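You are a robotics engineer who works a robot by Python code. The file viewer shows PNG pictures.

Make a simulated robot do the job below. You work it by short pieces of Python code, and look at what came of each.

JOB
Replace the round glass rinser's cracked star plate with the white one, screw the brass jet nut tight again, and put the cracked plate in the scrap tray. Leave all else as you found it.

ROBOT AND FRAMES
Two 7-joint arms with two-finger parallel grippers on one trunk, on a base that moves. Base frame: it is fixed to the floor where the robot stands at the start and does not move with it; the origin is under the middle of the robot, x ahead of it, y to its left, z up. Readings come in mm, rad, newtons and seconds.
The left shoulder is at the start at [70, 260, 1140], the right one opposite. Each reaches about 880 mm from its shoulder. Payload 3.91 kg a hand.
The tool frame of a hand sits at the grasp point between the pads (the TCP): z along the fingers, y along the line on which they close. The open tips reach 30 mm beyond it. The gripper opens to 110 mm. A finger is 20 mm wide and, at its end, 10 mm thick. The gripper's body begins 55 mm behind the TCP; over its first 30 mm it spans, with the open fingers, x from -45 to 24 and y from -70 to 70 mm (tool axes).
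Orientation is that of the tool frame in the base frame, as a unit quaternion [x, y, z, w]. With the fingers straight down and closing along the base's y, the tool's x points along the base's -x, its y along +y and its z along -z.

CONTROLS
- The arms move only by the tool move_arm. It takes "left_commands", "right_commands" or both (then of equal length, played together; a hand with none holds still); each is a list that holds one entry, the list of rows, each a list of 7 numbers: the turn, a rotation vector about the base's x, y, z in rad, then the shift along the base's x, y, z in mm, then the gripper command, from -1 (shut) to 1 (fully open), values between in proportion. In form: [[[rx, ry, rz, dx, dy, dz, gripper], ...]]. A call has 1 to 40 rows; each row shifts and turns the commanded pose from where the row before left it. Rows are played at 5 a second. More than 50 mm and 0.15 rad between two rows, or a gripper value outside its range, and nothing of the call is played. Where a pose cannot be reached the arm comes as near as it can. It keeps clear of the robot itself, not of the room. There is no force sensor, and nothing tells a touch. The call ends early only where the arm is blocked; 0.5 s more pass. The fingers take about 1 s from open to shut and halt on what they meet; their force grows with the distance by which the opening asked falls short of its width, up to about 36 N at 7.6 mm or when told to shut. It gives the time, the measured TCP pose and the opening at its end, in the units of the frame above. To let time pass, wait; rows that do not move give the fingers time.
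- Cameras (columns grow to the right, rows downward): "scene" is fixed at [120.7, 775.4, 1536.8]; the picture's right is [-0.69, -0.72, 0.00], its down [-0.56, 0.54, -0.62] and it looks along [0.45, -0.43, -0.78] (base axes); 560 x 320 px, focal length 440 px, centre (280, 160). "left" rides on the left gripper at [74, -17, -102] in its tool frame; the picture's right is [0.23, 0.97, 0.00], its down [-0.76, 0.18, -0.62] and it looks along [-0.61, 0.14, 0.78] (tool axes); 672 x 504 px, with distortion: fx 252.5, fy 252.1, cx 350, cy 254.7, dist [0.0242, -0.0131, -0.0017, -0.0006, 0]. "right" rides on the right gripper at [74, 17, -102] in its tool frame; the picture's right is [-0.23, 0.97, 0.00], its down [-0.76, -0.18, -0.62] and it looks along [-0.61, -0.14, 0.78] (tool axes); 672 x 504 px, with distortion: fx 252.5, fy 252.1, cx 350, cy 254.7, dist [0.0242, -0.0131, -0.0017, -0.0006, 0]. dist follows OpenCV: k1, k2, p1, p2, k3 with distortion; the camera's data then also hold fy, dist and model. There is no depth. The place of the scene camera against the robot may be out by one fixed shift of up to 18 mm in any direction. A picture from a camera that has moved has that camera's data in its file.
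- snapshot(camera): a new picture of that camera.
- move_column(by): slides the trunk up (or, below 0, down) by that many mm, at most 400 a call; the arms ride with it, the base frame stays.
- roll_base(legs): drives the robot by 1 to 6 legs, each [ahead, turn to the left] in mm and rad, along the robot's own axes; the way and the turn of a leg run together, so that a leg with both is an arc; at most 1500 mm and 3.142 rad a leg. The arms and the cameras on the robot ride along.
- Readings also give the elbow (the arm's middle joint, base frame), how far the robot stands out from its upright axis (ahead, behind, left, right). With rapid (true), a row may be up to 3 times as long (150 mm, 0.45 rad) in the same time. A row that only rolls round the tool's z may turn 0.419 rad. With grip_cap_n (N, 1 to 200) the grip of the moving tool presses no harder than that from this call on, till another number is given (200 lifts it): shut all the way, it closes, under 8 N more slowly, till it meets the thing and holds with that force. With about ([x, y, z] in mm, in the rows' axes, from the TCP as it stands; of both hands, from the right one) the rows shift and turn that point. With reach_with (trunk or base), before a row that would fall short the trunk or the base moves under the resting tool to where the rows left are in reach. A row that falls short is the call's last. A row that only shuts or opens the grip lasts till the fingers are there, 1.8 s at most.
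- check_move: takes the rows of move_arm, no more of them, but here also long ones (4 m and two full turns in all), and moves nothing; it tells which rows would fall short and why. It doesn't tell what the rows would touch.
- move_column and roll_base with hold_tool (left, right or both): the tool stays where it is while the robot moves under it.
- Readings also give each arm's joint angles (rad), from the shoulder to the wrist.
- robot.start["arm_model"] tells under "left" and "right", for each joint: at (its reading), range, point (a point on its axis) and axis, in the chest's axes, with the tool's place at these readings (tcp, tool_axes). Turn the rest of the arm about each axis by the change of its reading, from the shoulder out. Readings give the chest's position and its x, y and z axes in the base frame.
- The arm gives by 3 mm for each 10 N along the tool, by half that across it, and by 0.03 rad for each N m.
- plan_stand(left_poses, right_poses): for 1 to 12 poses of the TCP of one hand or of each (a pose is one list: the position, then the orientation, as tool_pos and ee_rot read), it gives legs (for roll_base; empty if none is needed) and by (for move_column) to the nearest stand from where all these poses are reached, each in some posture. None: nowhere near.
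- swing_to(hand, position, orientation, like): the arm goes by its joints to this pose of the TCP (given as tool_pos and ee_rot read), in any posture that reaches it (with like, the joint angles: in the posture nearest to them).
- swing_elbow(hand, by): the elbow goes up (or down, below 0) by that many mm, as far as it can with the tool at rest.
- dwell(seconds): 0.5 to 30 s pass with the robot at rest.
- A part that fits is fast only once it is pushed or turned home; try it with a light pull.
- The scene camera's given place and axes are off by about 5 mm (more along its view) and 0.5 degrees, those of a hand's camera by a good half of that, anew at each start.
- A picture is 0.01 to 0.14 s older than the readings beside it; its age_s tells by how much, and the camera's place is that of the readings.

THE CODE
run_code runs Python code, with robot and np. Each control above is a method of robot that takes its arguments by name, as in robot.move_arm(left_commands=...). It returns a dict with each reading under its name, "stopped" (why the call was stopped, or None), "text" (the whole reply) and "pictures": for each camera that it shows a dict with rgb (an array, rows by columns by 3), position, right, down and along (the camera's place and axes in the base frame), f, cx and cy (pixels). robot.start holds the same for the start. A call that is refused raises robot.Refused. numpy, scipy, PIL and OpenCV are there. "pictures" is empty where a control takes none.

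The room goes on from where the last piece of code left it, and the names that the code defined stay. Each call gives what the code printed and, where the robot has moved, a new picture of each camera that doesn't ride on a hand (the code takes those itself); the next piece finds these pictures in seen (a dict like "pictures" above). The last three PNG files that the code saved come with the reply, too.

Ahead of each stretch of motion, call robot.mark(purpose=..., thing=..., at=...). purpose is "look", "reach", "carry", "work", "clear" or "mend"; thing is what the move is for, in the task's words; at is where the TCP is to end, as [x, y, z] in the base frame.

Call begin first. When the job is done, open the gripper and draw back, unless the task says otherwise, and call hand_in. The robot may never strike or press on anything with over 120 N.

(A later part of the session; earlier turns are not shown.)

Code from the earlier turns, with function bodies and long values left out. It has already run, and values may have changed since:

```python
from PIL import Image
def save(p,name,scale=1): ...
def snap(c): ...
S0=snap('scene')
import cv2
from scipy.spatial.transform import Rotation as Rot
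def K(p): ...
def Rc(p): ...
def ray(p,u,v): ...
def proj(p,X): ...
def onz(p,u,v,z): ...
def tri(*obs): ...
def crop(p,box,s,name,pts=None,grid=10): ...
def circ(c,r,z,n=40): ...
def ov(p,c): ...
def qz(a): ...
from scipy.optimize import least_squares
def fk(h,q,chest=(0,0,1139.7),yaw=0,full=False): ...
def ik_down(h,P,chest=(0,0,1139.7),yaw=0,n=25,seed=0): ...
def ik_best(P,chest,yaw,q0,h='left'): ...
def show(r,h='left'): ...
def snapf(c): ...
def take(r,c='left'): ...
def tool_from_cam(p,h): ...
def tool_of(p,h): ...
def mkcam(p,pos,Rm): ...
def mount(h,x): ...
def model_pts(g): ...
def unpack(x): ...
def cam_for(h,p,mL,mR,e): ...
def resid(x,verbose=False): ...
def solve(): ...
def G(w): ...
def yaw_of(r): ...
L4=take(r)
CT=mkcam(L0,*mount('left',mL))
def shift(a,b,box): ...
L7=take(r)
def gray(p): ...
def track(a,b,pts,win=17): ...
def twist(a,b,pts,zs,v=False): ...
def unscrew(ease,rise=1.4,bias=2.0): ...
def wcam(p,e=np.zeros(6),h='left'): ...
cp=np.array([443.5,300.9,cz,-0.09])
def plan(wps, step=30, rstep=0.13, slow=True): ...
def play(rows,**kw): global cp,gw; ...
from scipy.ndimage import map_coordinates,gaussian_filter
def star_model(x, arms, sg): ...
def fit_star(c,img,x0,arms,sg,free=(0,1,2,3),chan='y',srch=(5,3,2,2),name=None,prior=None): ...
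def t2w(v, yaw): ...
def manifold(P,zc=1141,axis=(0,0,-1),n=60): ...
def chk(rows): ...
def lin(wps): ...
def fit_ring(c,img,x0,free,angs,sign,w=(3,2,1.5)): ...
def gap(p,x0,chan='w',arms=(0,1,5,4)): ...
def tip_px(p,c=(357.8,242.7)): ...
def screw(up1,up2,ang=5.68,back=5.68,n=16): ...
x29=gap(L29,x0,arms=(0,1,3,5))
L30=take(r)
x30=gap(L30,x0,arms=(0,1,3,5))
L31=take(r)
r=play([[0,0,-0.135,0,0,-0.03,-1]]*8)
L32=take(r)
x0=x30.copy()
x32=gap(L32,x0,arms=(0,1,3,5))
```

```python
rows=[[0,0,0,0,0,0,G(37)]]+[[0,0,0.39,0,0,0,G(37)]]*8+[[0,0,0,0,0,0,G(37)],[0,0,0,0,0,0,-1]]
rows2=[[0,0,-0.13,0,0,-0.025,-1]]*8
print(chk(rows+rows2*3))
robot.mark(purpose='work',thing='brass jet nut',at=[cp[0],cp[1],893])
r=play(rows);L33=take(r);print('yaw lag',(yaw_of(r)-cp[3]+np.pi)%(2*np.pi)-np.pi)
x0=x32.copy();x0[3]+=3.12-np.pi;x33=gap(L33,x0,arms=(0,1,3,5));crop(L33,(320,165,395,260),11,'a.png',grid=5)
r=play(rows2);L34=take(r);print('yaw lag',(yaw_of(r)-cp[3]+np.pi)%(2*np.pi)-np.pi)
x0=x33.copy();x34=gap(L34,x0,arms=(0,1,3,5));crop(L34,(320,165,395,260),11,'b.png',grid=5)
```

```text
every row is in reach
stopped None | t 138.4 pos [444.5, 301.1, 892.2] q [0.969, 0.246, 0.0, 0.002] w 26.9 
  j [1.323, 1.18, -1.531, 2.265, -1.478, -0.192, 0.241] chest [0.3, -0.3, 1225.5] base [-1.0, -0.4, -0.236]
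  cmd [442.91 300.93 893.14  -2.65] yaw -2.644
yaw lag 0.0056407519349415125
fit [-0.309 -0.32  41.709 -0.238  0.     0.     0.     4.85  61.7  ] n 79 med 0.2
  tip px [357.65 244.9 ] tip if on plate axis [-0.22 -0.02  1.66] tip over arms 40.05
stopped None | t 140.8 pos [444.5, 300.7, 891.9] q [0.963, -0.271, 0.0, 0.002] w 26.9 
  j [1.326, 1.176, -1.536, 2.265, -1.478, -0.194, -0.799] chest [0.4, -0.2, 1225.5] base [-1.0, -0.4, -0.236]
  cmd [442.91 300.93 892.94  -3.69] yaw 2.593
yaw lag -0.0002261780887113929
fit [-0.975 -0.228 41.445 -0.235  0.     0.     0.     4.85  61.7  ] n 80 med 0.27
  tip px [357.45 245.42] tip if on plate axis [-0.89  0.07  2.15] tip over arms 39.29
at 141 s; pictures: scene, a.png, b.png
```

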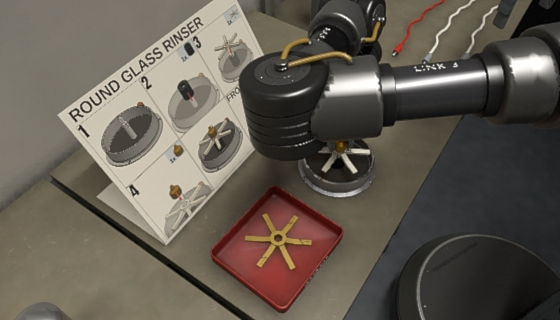

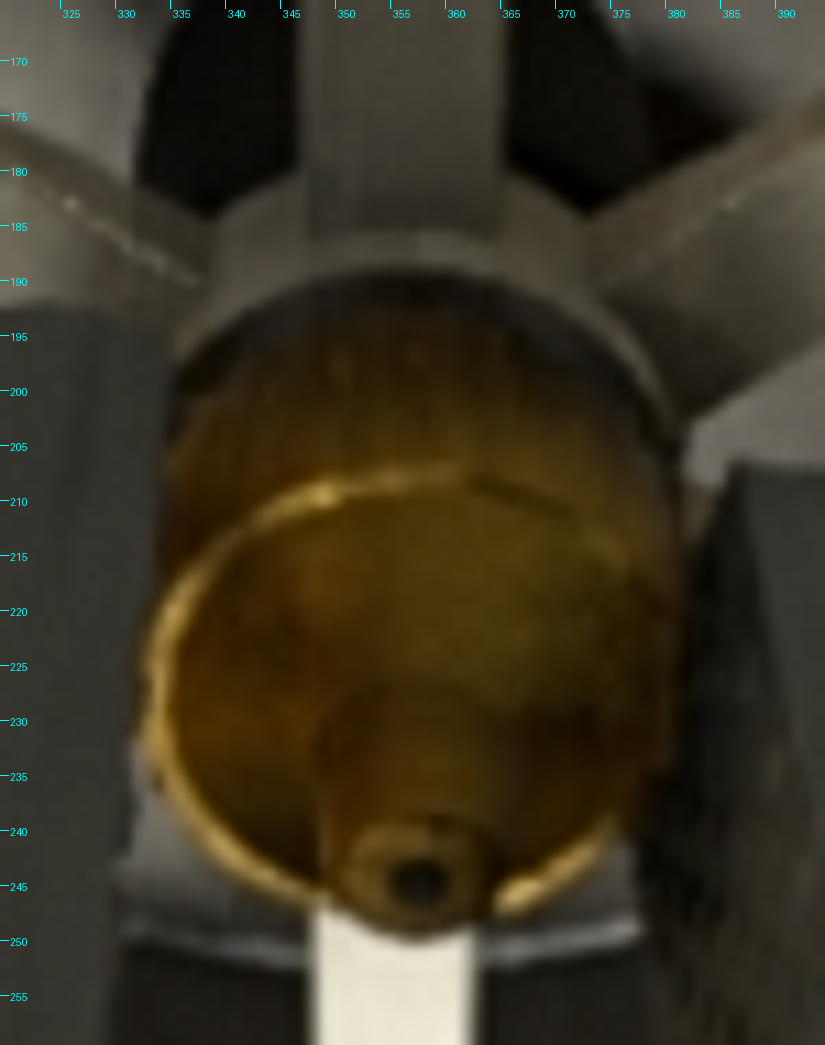

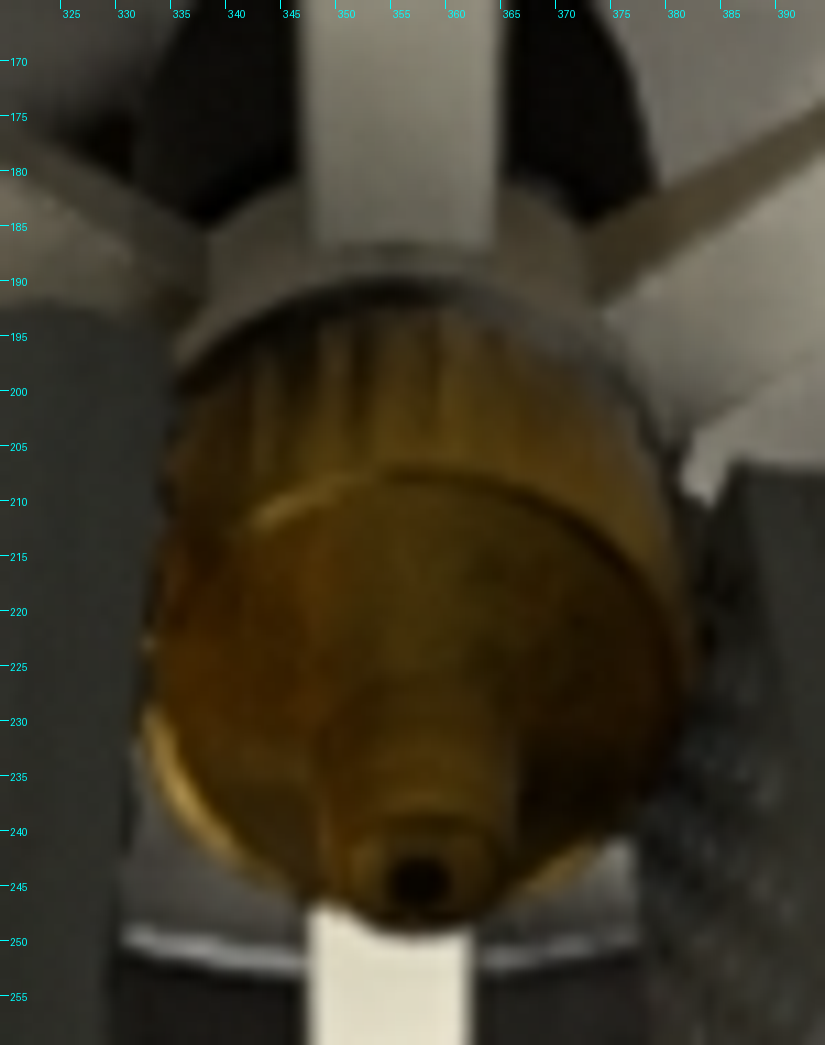

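```python
def lag(r): return round((yaw_of(r)-cp[3]+np.pi)%(2*np.pi)-np.pi,4)
robot.mark(purpose='work',thing='brass jet nut',at=[cp[0],cp[1],892.7])
r=play(rows2);L35=take(r);print('yaw lag',lag(r))
x35=gap(L35,[-.2,0,41.3,-.228,0,0,0,4.85,61.7],arms=(0,1,3,5));crop(L35,(320,165,395,260),11,'b.png',grid=5)
```

```text
stopped None | t 142.8 pos [444.5, 301.5, 891.5] q [-0.703, 0.711, 0.001, -0.003] w 26.9 
  j [1.335, 1.173, -1.548, 2.264, -1.477, -0.19, -1.831] chest [0.5, -0.2, 1225.5] base [-1.0, -0.4, -0.236]
  cmd [442.91 300.93 892.74  -4.73] yaw 1.559
yaw lag 0.0063
fit [-1.017 -0.048 41.143 -0.22   0.     0.     0.     4.85  61.7  ] n 80 med 0.1
  tip px [357.58 244.64] tip if on plate axis [-0.96  0.16  2.9 ] tip over arms 38.24
at 143 s; pictures: scene, b.png
```

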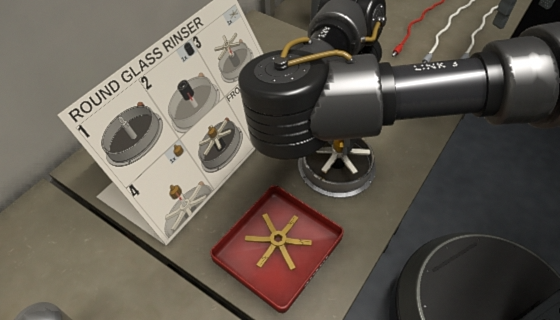

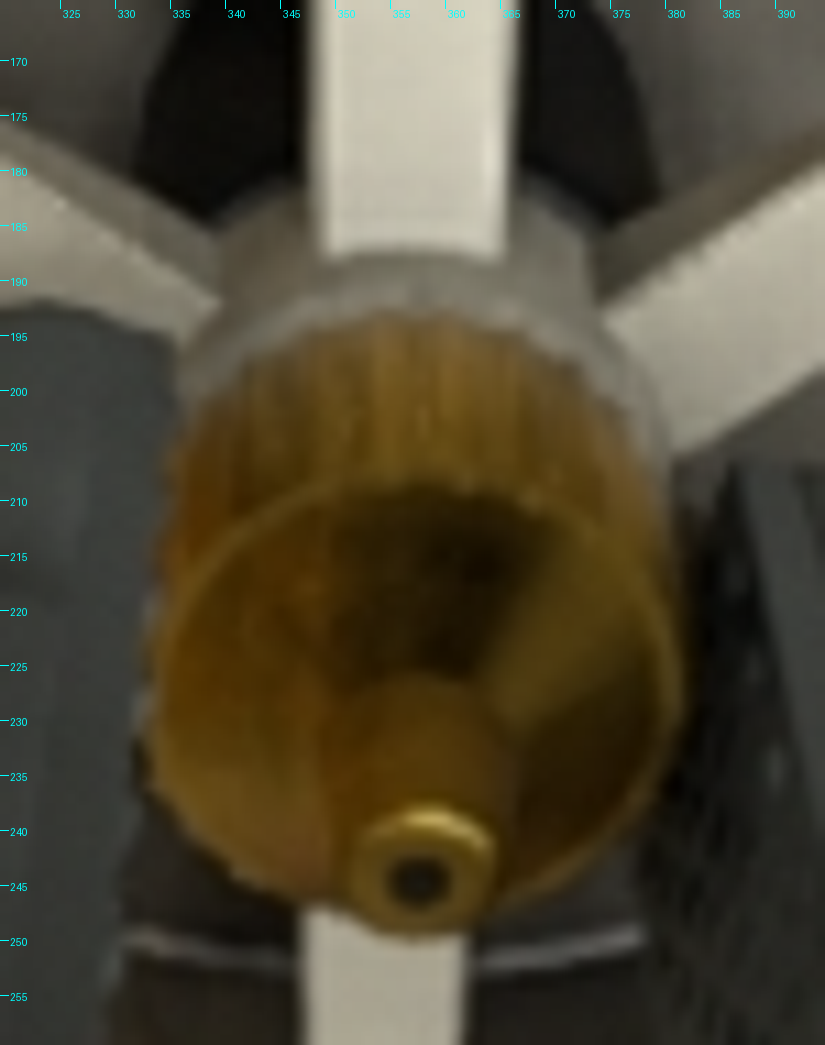

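```python
robot.mark(purpose='work',thing='brass jet nut',at=[cp[0],cp[1],892.6])
r=play([[0,0,-0.13,0,0,-0.01,-1]]*8);L36=take(r);print('yaw lag',lag(r))
x36=gap(L36,[-.8,0.2,41.1,-.21,0,0,0,4.85,61.7],arms=(0,1,3,5));crop(L36,(320,165,395,260),11,'b.png',grid=5)
```

```text
stopped None | t 144.7 pos [444.2, 301.7, 891.3] q [-0.258, 0.966, 0.001, -0.003] w 26.9 
  j [1.342, 1.171, -1.559, 2.265, -1.477, -0.19, -2.866] chest [0.5, -0.2, 1225.5] base [-1.0, -0.4, -0.236]
  cmd [442.91 300.93 892.66  -5.77] yaw 0.522
yaw lag 0.0088
fit [-0.92   0.284 41.098 -0.198  0.     0.     0.     4.85  61.7  ] n 80 med 0.1
  tip px [357.55 244.56] tip if on plate axis [-0.96  0.15  2.97] tip over arms 38.13
at 145 s; pictures: scene, b.png
```

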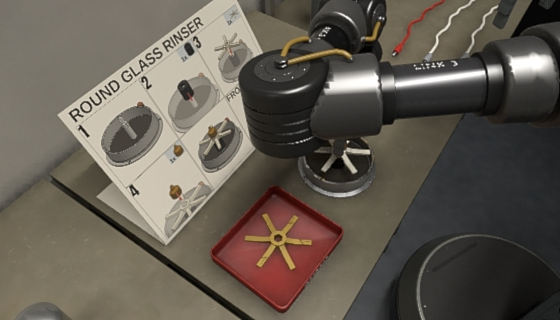

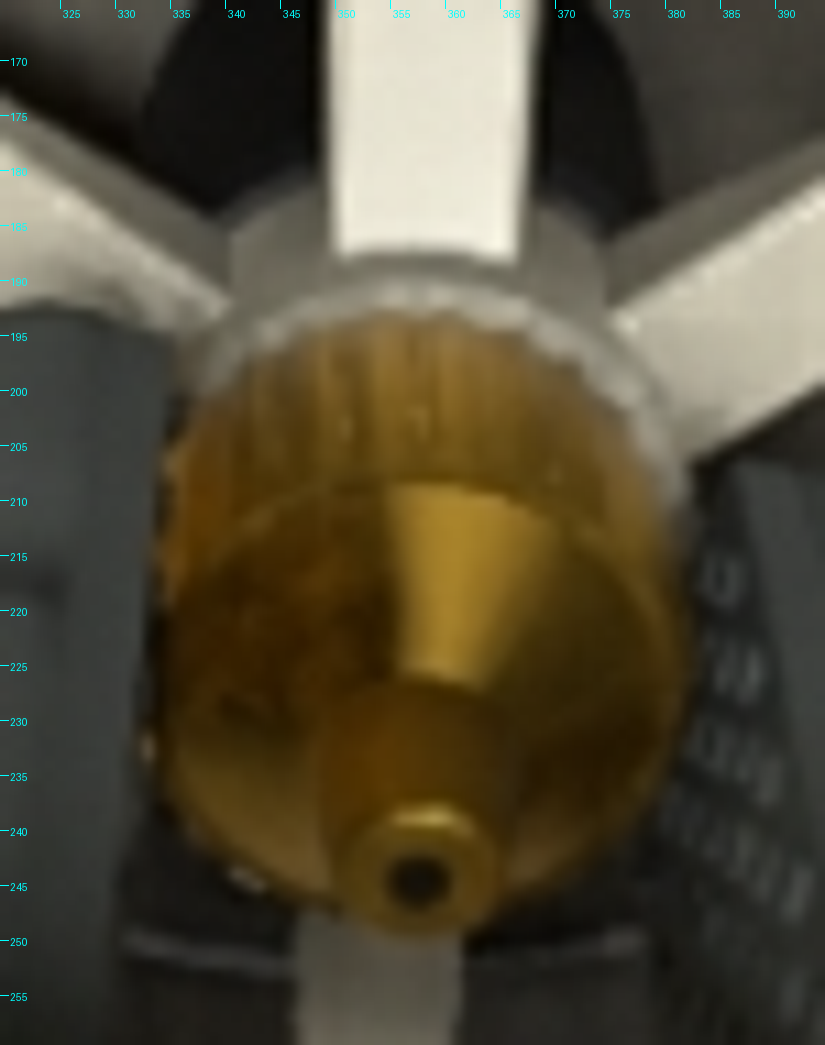

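```python
def edge_pts(p):
    I=gaussian_filter(p['rgb'].astype(float).mean(2),.6);return I
def profile(p,cx,cy,z,angs,rs):
    I=p['rgb'].astype(float).mean(2)
    return np.array([map_coordinates(I,proj(CT,np.c_[cx+rs*np.cos(a),cy+rs*np.sin(a),np.full(len(rs),z)])[:,::-1].T,order=3) for a in np.radians(angs)])
crop(L4,(225,10,490,300),4,'a.png');crop(L36,(225,10,490,300),4,'b.png')
print(onz(CT,357,272,60),onz(CT,357,28,91))
```

```text
[-68.71790918  18.16881243  60.        ] [ 79.65565805 -18.90814824  91.        ]
at 145 s; pictures: a.png, b.png
```

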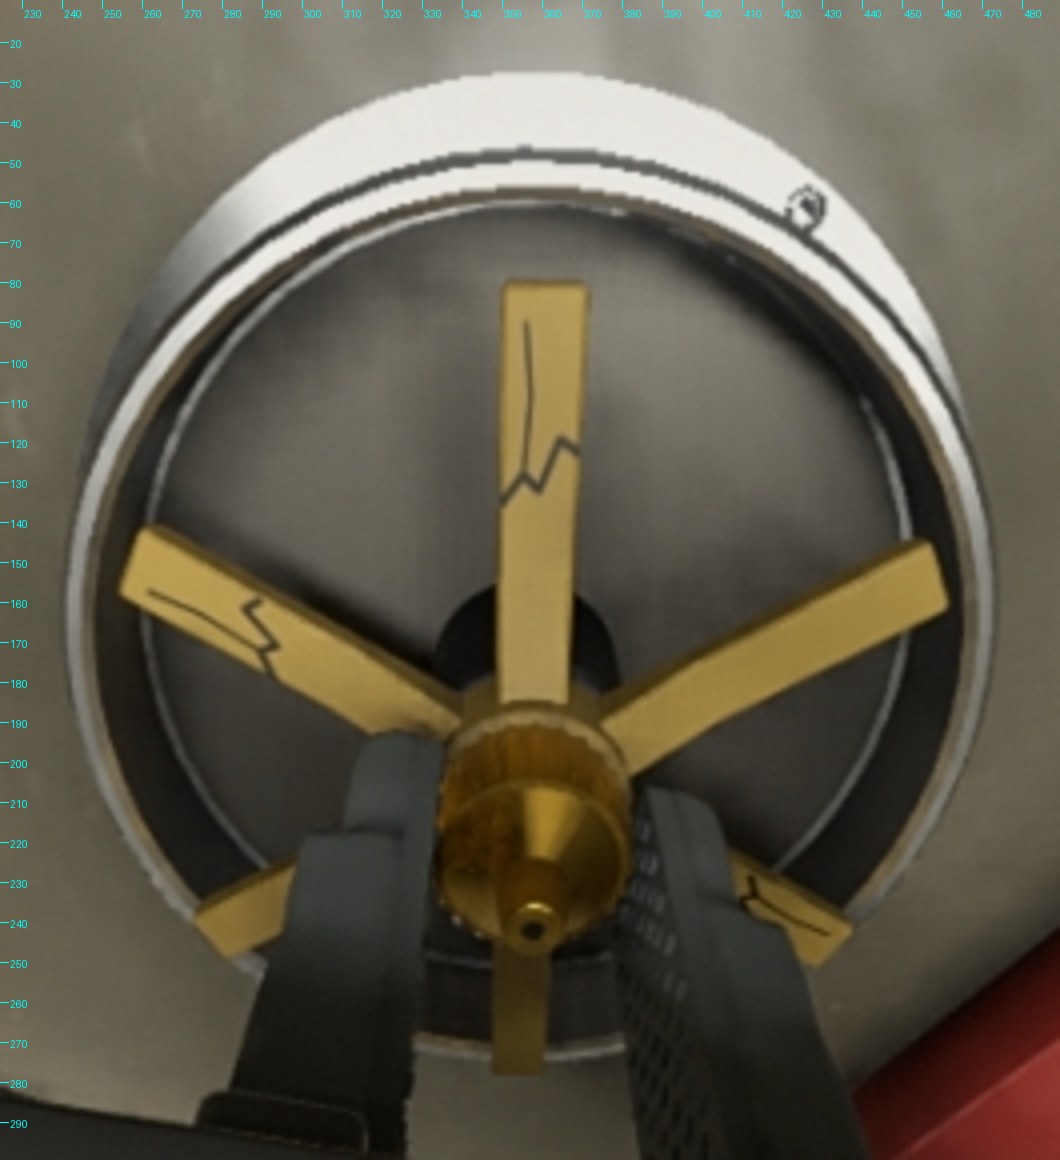

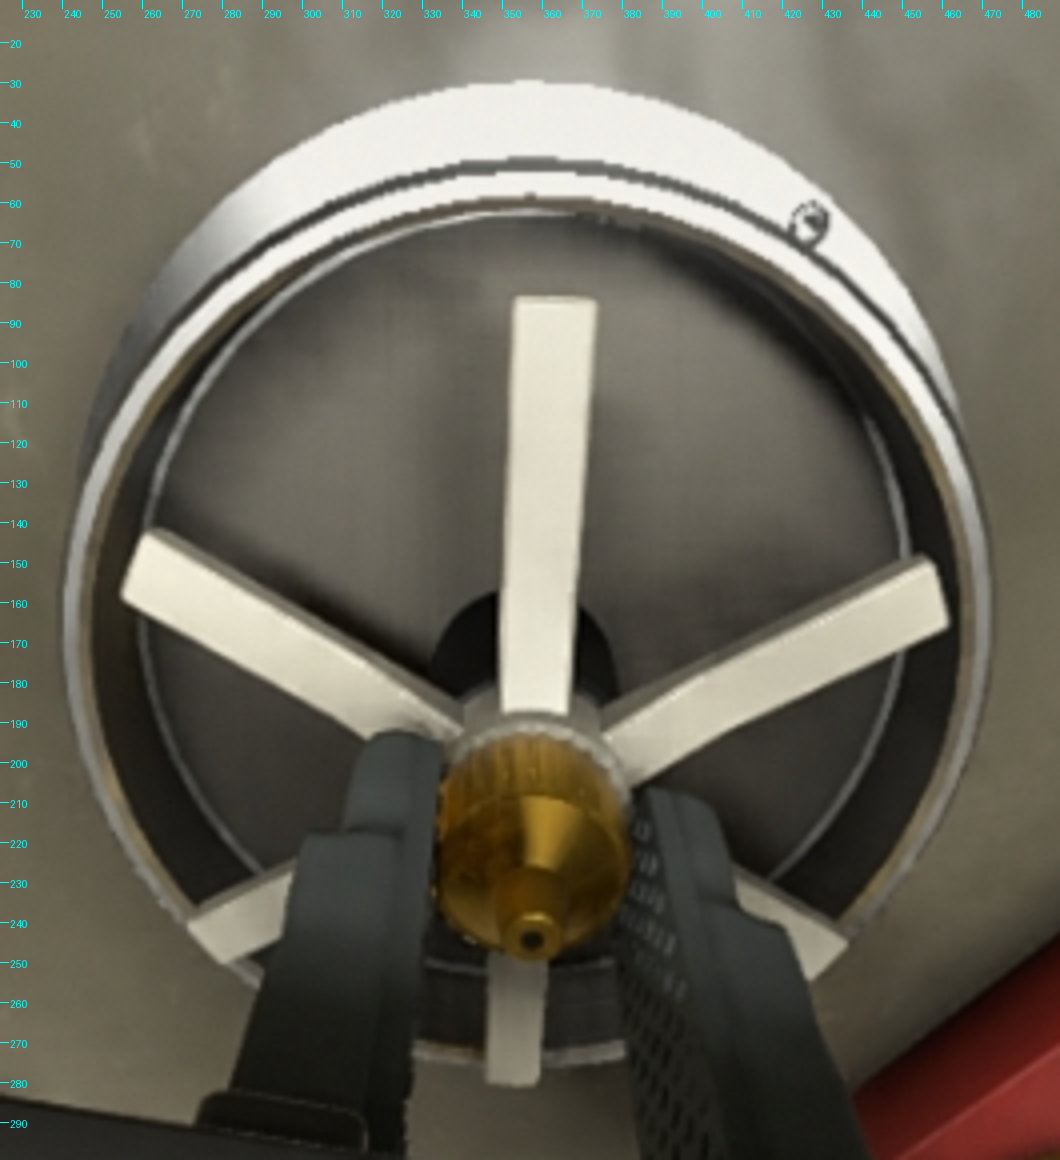

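```python
def ringz(v1,v2,c=(0.15,0.1)):
    f=lambda z: np.linalg.norm(onz(CT,357,v1,z[0])[:2]-c)-np.linalg.norm(onz(CT,354,v2,z[0])[:2]-c)
    z=least_squares(f,[60.]).x[0];return z,np.linalg.norm(onz(CT,357,v1,z)[:2]-c)
zr,rr_=ringz(53,272.5);zf,rf=ringz(60.5,250);print(zr,rr_,zf,rf)
def band(r0,r1,z,angs):
    a,r=np.meshgrid(np.radians(angs),np.arange(r0,r1,.35));return np.c_[.15+r.ravel()*np.cos(a.ravel()),.1+r.ravel()*np.sin(a.ravel()),np.full(a.size,z)]
X=np.vstack([band(rr_-3,rr_+3,zr,np.r_[-120:-5:1.,-5:95:1.,156:161:.5,172:178:.5]),band(rf-2,rf+2,zf,np.r_[-68:-30:1.,15:38:1.,-118:-88:1.,62:98:1.,152:160:.5,174:182:.5]),band(80,85,91,np.r_[-45:25:1.])])
def dense(a,b,X):
    def hp(p):
        I=np.log(p['rgb'].astype(float).mean(2)+20);return gaussian_filter(I,.9)-gaussian_filter(I,5)
    A,B=hp(a),hp(b);sm=lambda I,u: map_coordinates(I,u[:,::-1].T,order=1)
    ref=sm(A,proj(CT,X));x=np.zeros(5);x[0]=0;best=None
    for x0 in ([0,0,0,0,0],[1,0,1,0,0]):
        f=lambda x: sm(B,proj(CT,(X-x[:3])@Rot.from_rotvec([x[3]/100,x[4]/100,0]).as_matrix()))-ref
        s=least_squares(f,np.array(x0,float)+1e-2,loss='soft_l1',f_scale=.03,diff_step=None,jac=lambda x: np.array([(f(x+d)-f(x-d))/.04 for d in np.eye(5)*.02]).T)
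        if best is None or s.cost<best.cost: best=s
    return best.x
tip4=np.array([0.13,0.02,3.53])
for n,p in (('L4',L4),('L7 (+1.41)',L7),('L30',L30),('L32',L32),('L36',L36)):
    x=dense(L4,p,X);R=Rot.from_rotvec([x[3]/100,x[4]/100,0]).as_matrix()
    o,d_=ray(CT,*tip_px(p));o=R@o+x[:3];d_=R@d_;s=((tip4[:2]-o[:2])@d_[:2])/(d_[:2]@d_[:2]);T_=o+s*d_
    print(n,x.round(2),'nut above old tight height',round(tip4[2]-T_[2],2))
```

```text
59.363922557986484 71.17225233208953 85.96301223146386 67.79471703096766
L4 [-0. -0. -0. -0.  0.] nut above old tight height 0.0
L7 (+1.41) [-0.32  0.17 -0.78  0.3  -0.04] nut above old tight height 1.35
L30 [-0.15  0.12 -1.71  0.21 -0.09] nut above old tight height 1.99
L32 [ 0.08  0.02  0.05  0.11 -0.26] nut above old tight height 0.62
L36 [ 0.73  0.02  1.07 -0.16  0.38] nut above old tight height 0.01
at 145 s; pictures: none, as the robot has not moved
```

```python
robot.mark(purpose='work',thing='brass jet nut',at=[cp[0],cp[1],892.4])
r=play([[0,0,0,0,0,0,G(35)],[0,0,.4,0,0,0,G(35)],[0,0,.4,0,0,0,G(35)],[0,0,0,0,0,0,G(35)],[0,0,0,0,0,0,-1]]);L37=take(r);print('lag',lag(r))
r=play([[0,0,-0.1,0,0,0,-1]]*8);L38=take(r);print('lag',lag(r))
def height(p):
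    x=dense(L4,p,X);R=Rot.from_rotvec([x[3]/100,x[4]/100,0]).as_matrix()
    o,d_=ray(CT,*tip_px(p));o=R@o+x[:3];d_=R@d_;s=((tip4[:2]-o[:2])@d_[:2])/(d_[:2]@d_[:2]);T_=o+s*d_
    print(x.round(2),'nut above old tight height',round(tip4[2]-T_[2],2))
height(L36);height(L38)
gap(L36,x36,arms=(0,1,3,5));gap(L38,x36,arms=(0,1,3,5))
crop(L36,(325,180,390,255),14,'a.png',grid=5);crop(L38,(325,180,390,255),14,'b.png',grid=5)
```

```text
stopped None | t 147.1 pos [442.5, 301.1, 893.9] q [-0.612, 0.791, -0.001, -0.001] w 26.3 
  j [1.485, 1.168, -1.77, 2.26, -1.374, -0.201, -2.079] chest [-0.3, -0.9, 1231.7] base [-1.0, -0.4, -0.236]
  cmd [442.91 300.93 892.66  -4.97] yaw 1.317
lag 0.0038
stopped None | t 149.1 pos [442.6, 301.5, 893.6] q [-0.262, 0.965, -0.001, 0.003] w 26.6 
  j [1.463, 1.169, -1.742, 2.262, -1.388, -0.206, -2.861] chest [-0.3, -0.9, 1231.7] base [-1.0, -0.4, -0.236]
  cmd [442.91 300.93 892.66  -5.77] yaw 0.53
lag 0.017
[ 0.73  0.02  1.07 -0.16  0.38] nut above old tight height 0.01
[ 0.46  0.12 -0.76  0.31 -0.34] nut above old tight height -0.3
fit [-0.919  0.288 41.097 -0.198  0.     0.     0.     4.85  61.7  ] n 80 med 0.1
  tip px [357.55 244.56] tip if on plate axis [-0.96  0.15  2.97] tip over arms 38.13
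fit [-0.374  0.411 43.015 -0.167  0.     0.     0.     4.85  61.7  ] n 80 med 0.13
  tip px [357.44 241.49] tip if on plate axis [-0.49  0.01  4.87] tip over arms 38.15
at 149 s; pictures: scene, a.png, b.png
```

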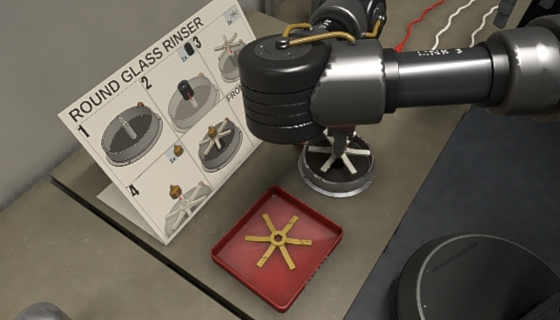

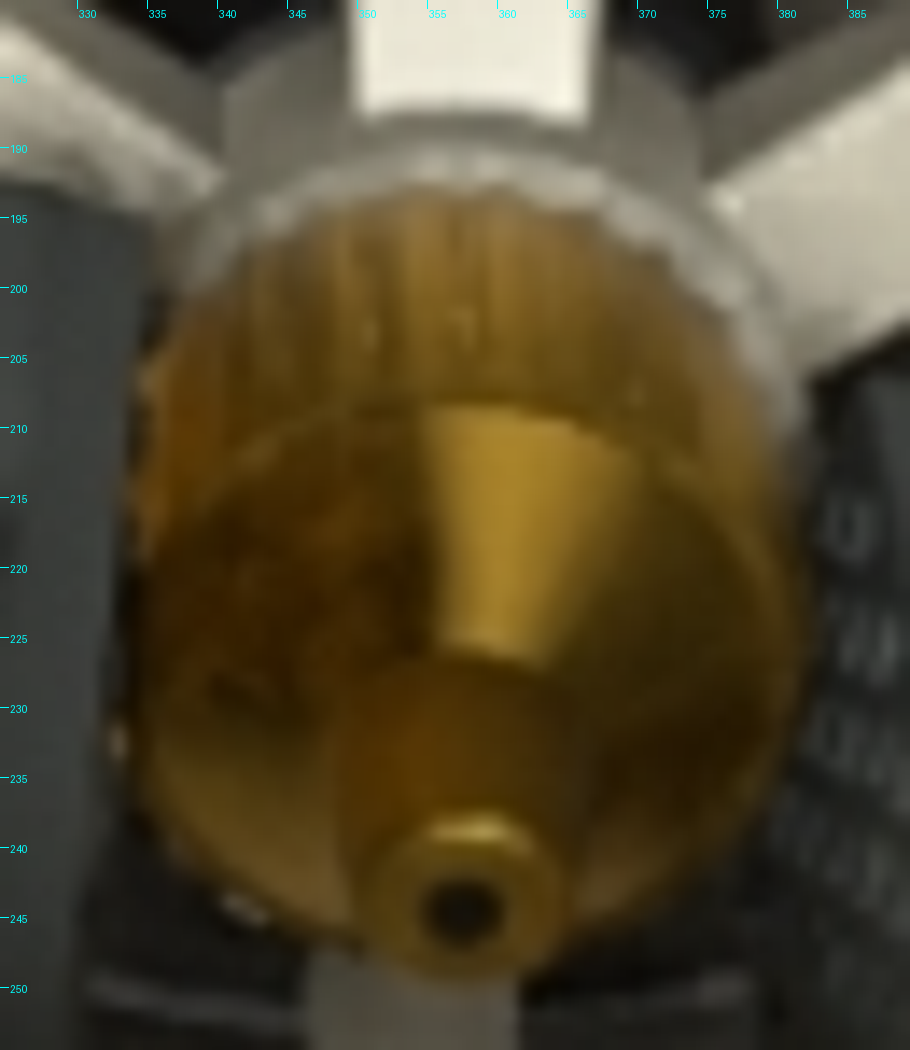

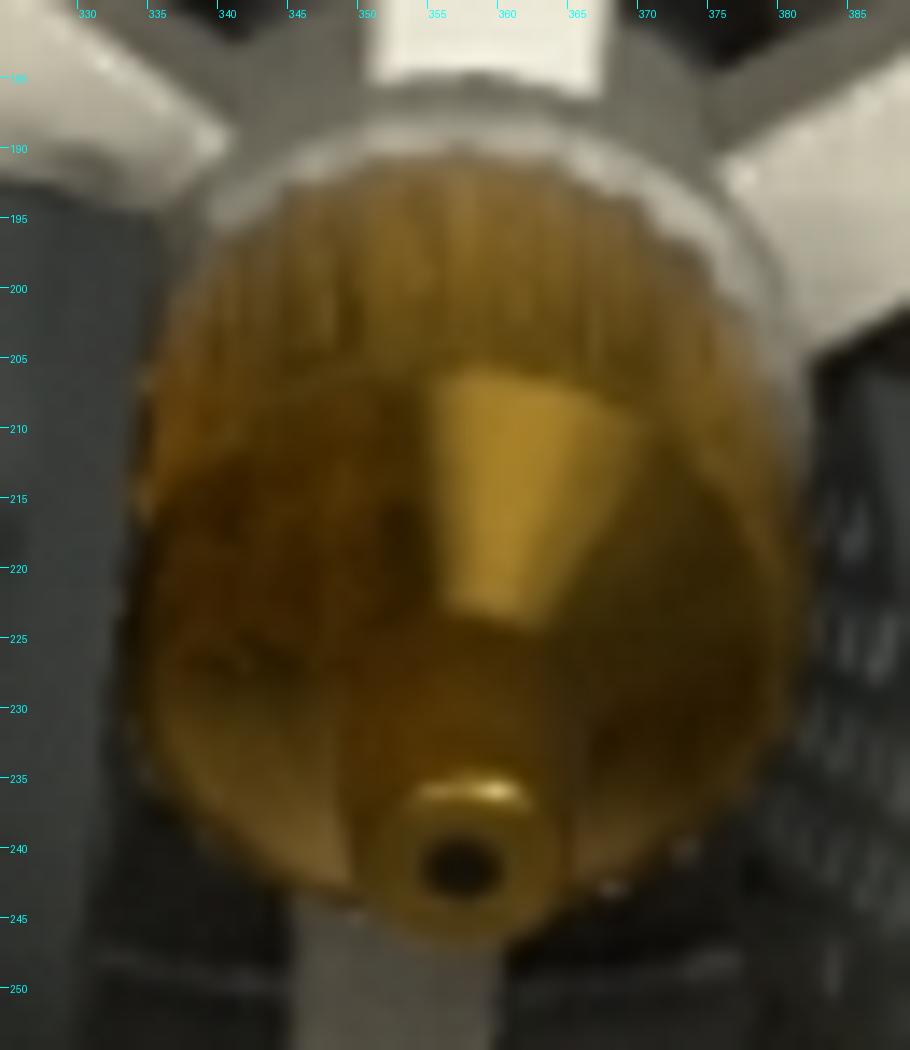

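```python
def unwrap(p,xy,ztip,r_=13.4):
    a,z=np.meshgrid(np.radians(np.linspace(-75,50,750)),np.linspace(ztip+31,ztip+12,190))
    u=proj(CT,np.c_[xy[0]+r_*np.cos(a.ravel()),xy[1]+r_*np.sin(a.ravel()),z.ravel()]).reshape(190,750,2).astype(np.float32)
    im=cv2.remap(p['rgb'],u[...,0],u[...,1],cv2.INTER_CUBIC).astype(float);return np.clip(im/np.percentile(im,98)*240,0,255)
def avg(p,n=4):
    q=dict(p);q['rgb']=np.mean([snap('left')['rgb'] for _ in range(n)],0).round().astype(np.uint8);return q
ims=[]
for p in (L33,L34,L35,L36,L37,L38):
    t=tip_px(p);z=2.9 if p in () else None
for p,z in ((L34,2.9),(L35,2.9),(L36,2.9),(L37,4.9),(L38,4.9)):
    t=tip_px(p);c_=onz(CT,*t,z);print(t.round(2),c_.round(2));ims.append(unwrap(p,c_,z))
Image.fromarray(np.vstack(ims).astype(np.uint8)).save('a.png')
crop(L37,(325,180,390,255),14,'b.png',grid=5)
gap(L37,[-.3,0,43,-.2+.8-np.pi/3,0,0,0,4.85,61.7],arms=(0,1,2,5))
```

```text
[357.45 245.42] [-1.42  0.22  2.9 ]
[357.58 244.64] [-0.95  0.16  2.9 ]
[357.55 244.56] [-0.91  0.13  2.9 ]
[357.38 241.98] [-0.81  0.06  4.9 ]
[357.44 241.49] [-0.51  0.02  4.9 ]
fit [-1.108  0.102 43.308 -0.453  0.     0.     0.     4.85  61.7  ] n 80 med 0.14
  tip px [357.38 241.98] tip if on plate axis [-1.1   0.15  5.32] tip over arms 37.99
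at 149 s; pictures: a.png, b.png
```

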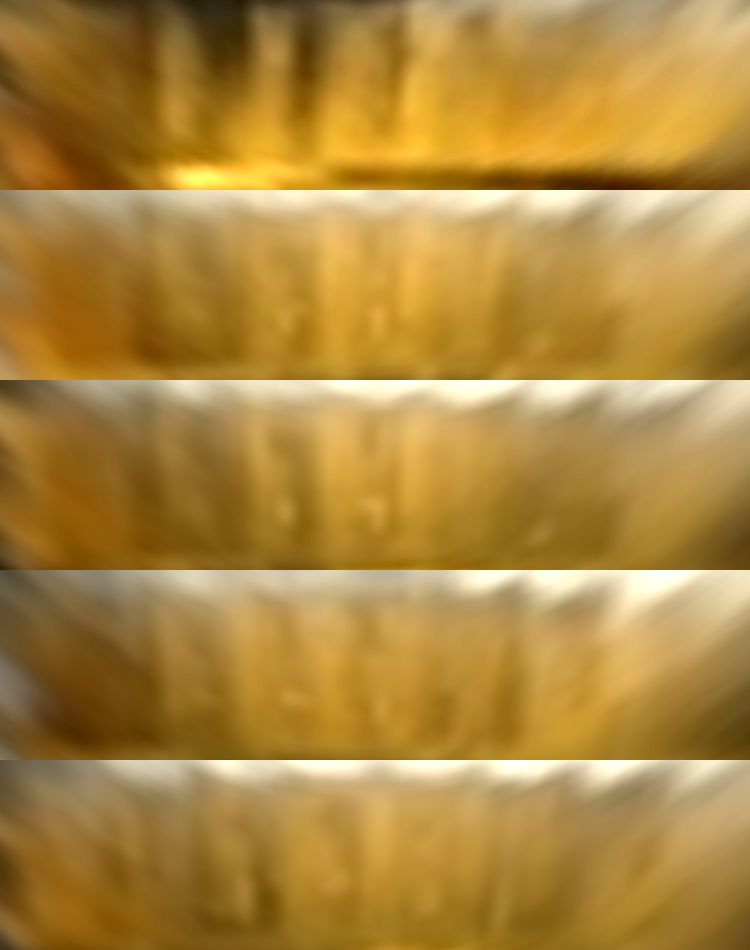

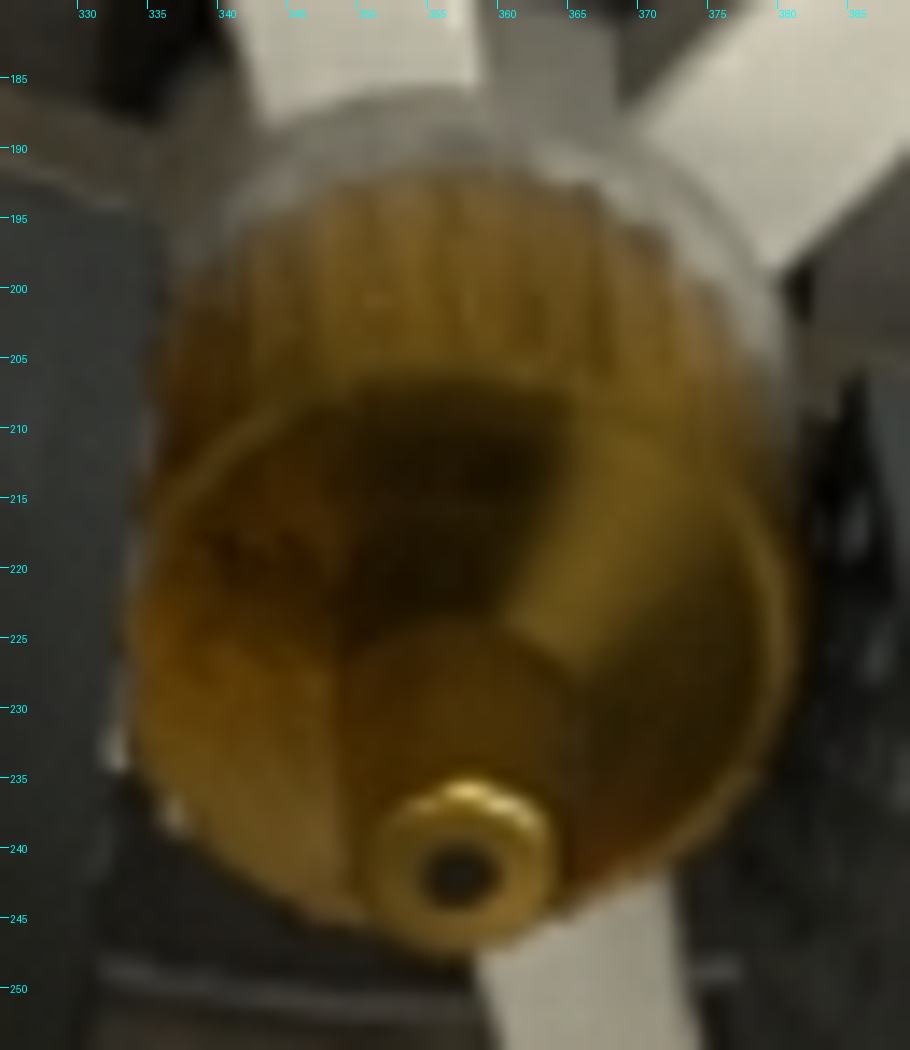

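```python
rows=[[0,0,0,0,0,0,G(45)]]
gw=G(45)
rows+=plan([(cp[0],cp[1],935,cp[3],G(80)),(cp[0]+8,cp[1]-8,1000,cp[3]+0.05,1)])
print(chk(rows))
robot.mark(purpose='clear',thing='brass jet nut',at=[cp[0]+8,cp[1]-8,1000])
r=play(rows);L39=take(r);save(L39,'a.png',2)
R39=snapf('right');crop(R39,(520,0,672,180),6,'b.png',grid=0);S39=snapf('scene')
Image.fromarray(np.vstack([S0['rgb'],S39['rgb']])).resize((1120,1280),Image.LANCZOS).save('c.png')
```

```text
every row is in reach
stopped None | t 151.4 pos [450.6, 293.2, 1000.9] q [-0.278, 0.961, 0.0, 0.001] w 110.3 
  j [2.054, 1.122, -2.073, 2.36, -1.382, 0.098, -2.712] chest [-0.0, -0.0, 1233.3] base [-1.0, -0.4, -0.236]
  cmd [ 450.91  292.93 1000.     -5.72] yaw 0.563
at 151 s; pictures: scene, a.png, b.png, c.png
```

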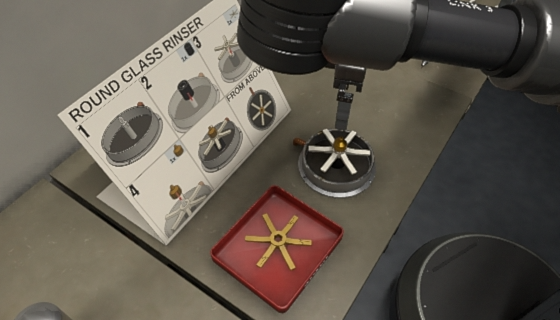

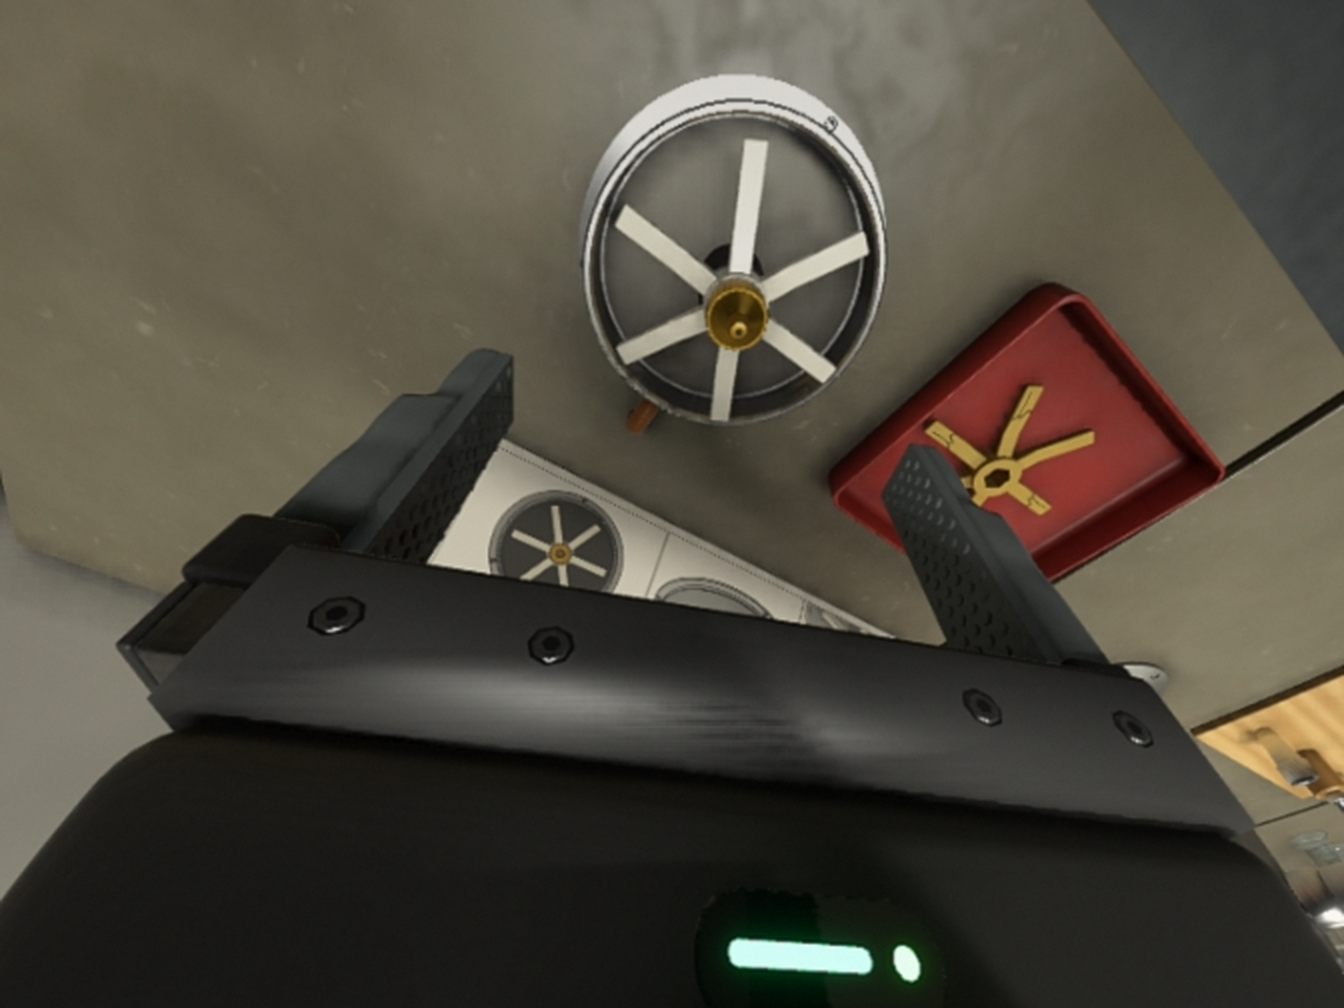

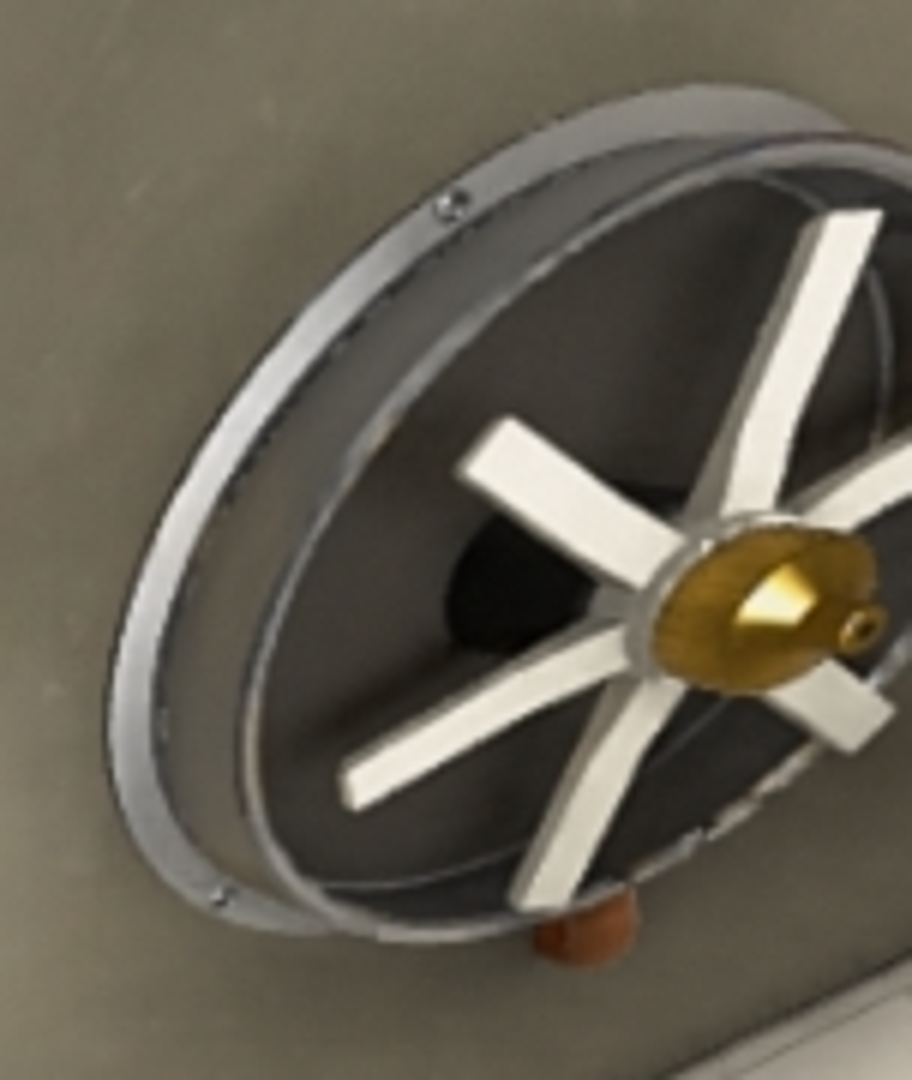

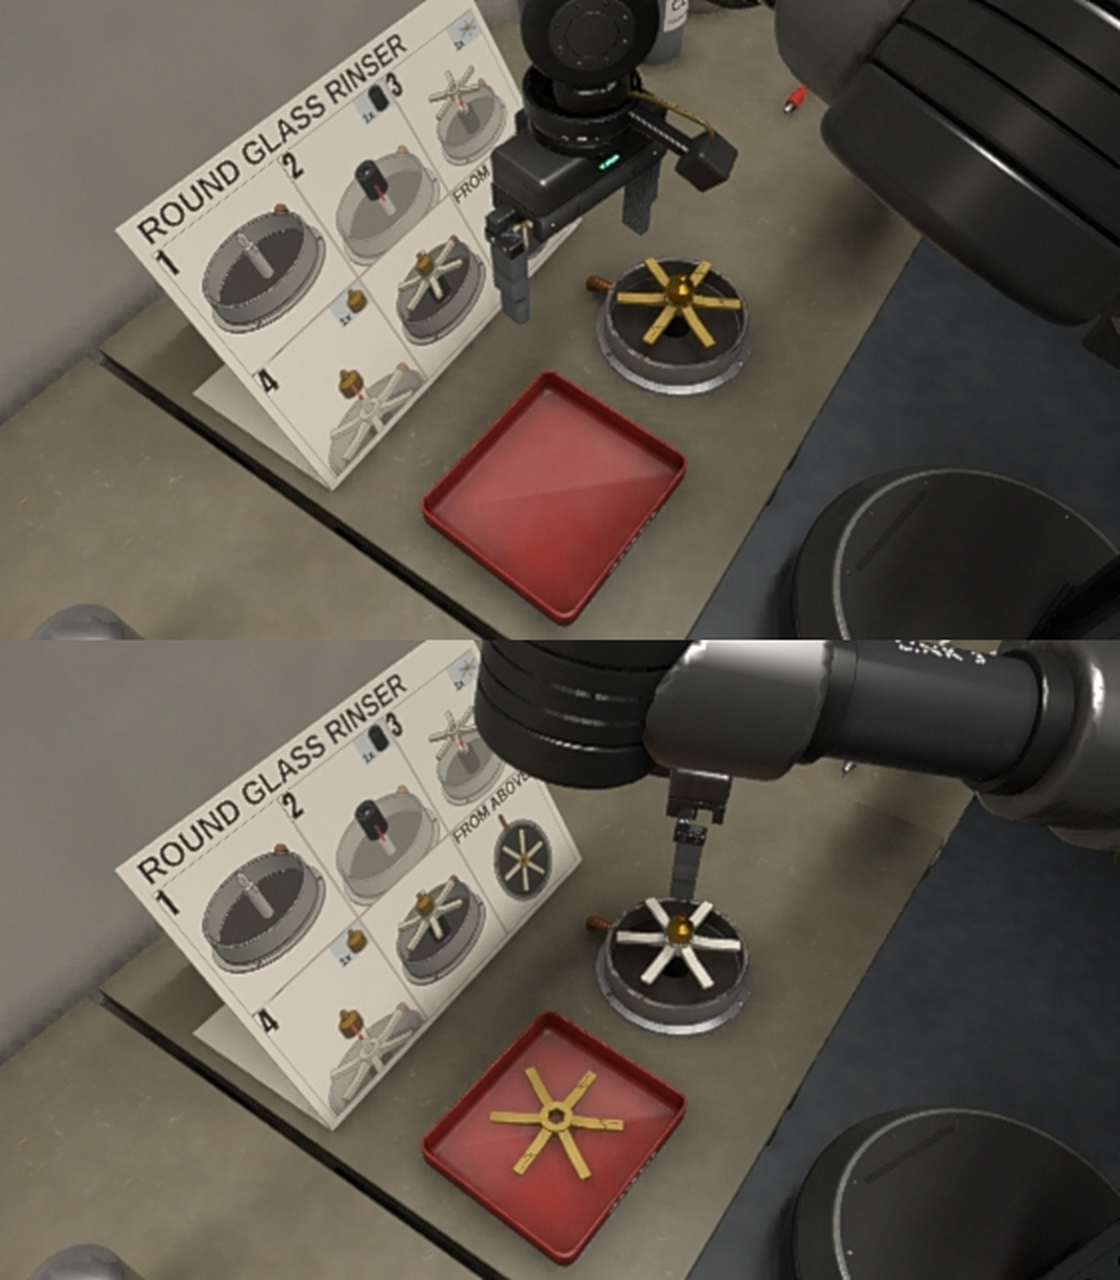

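Request:
hand_in()

```text
Handed in.
```

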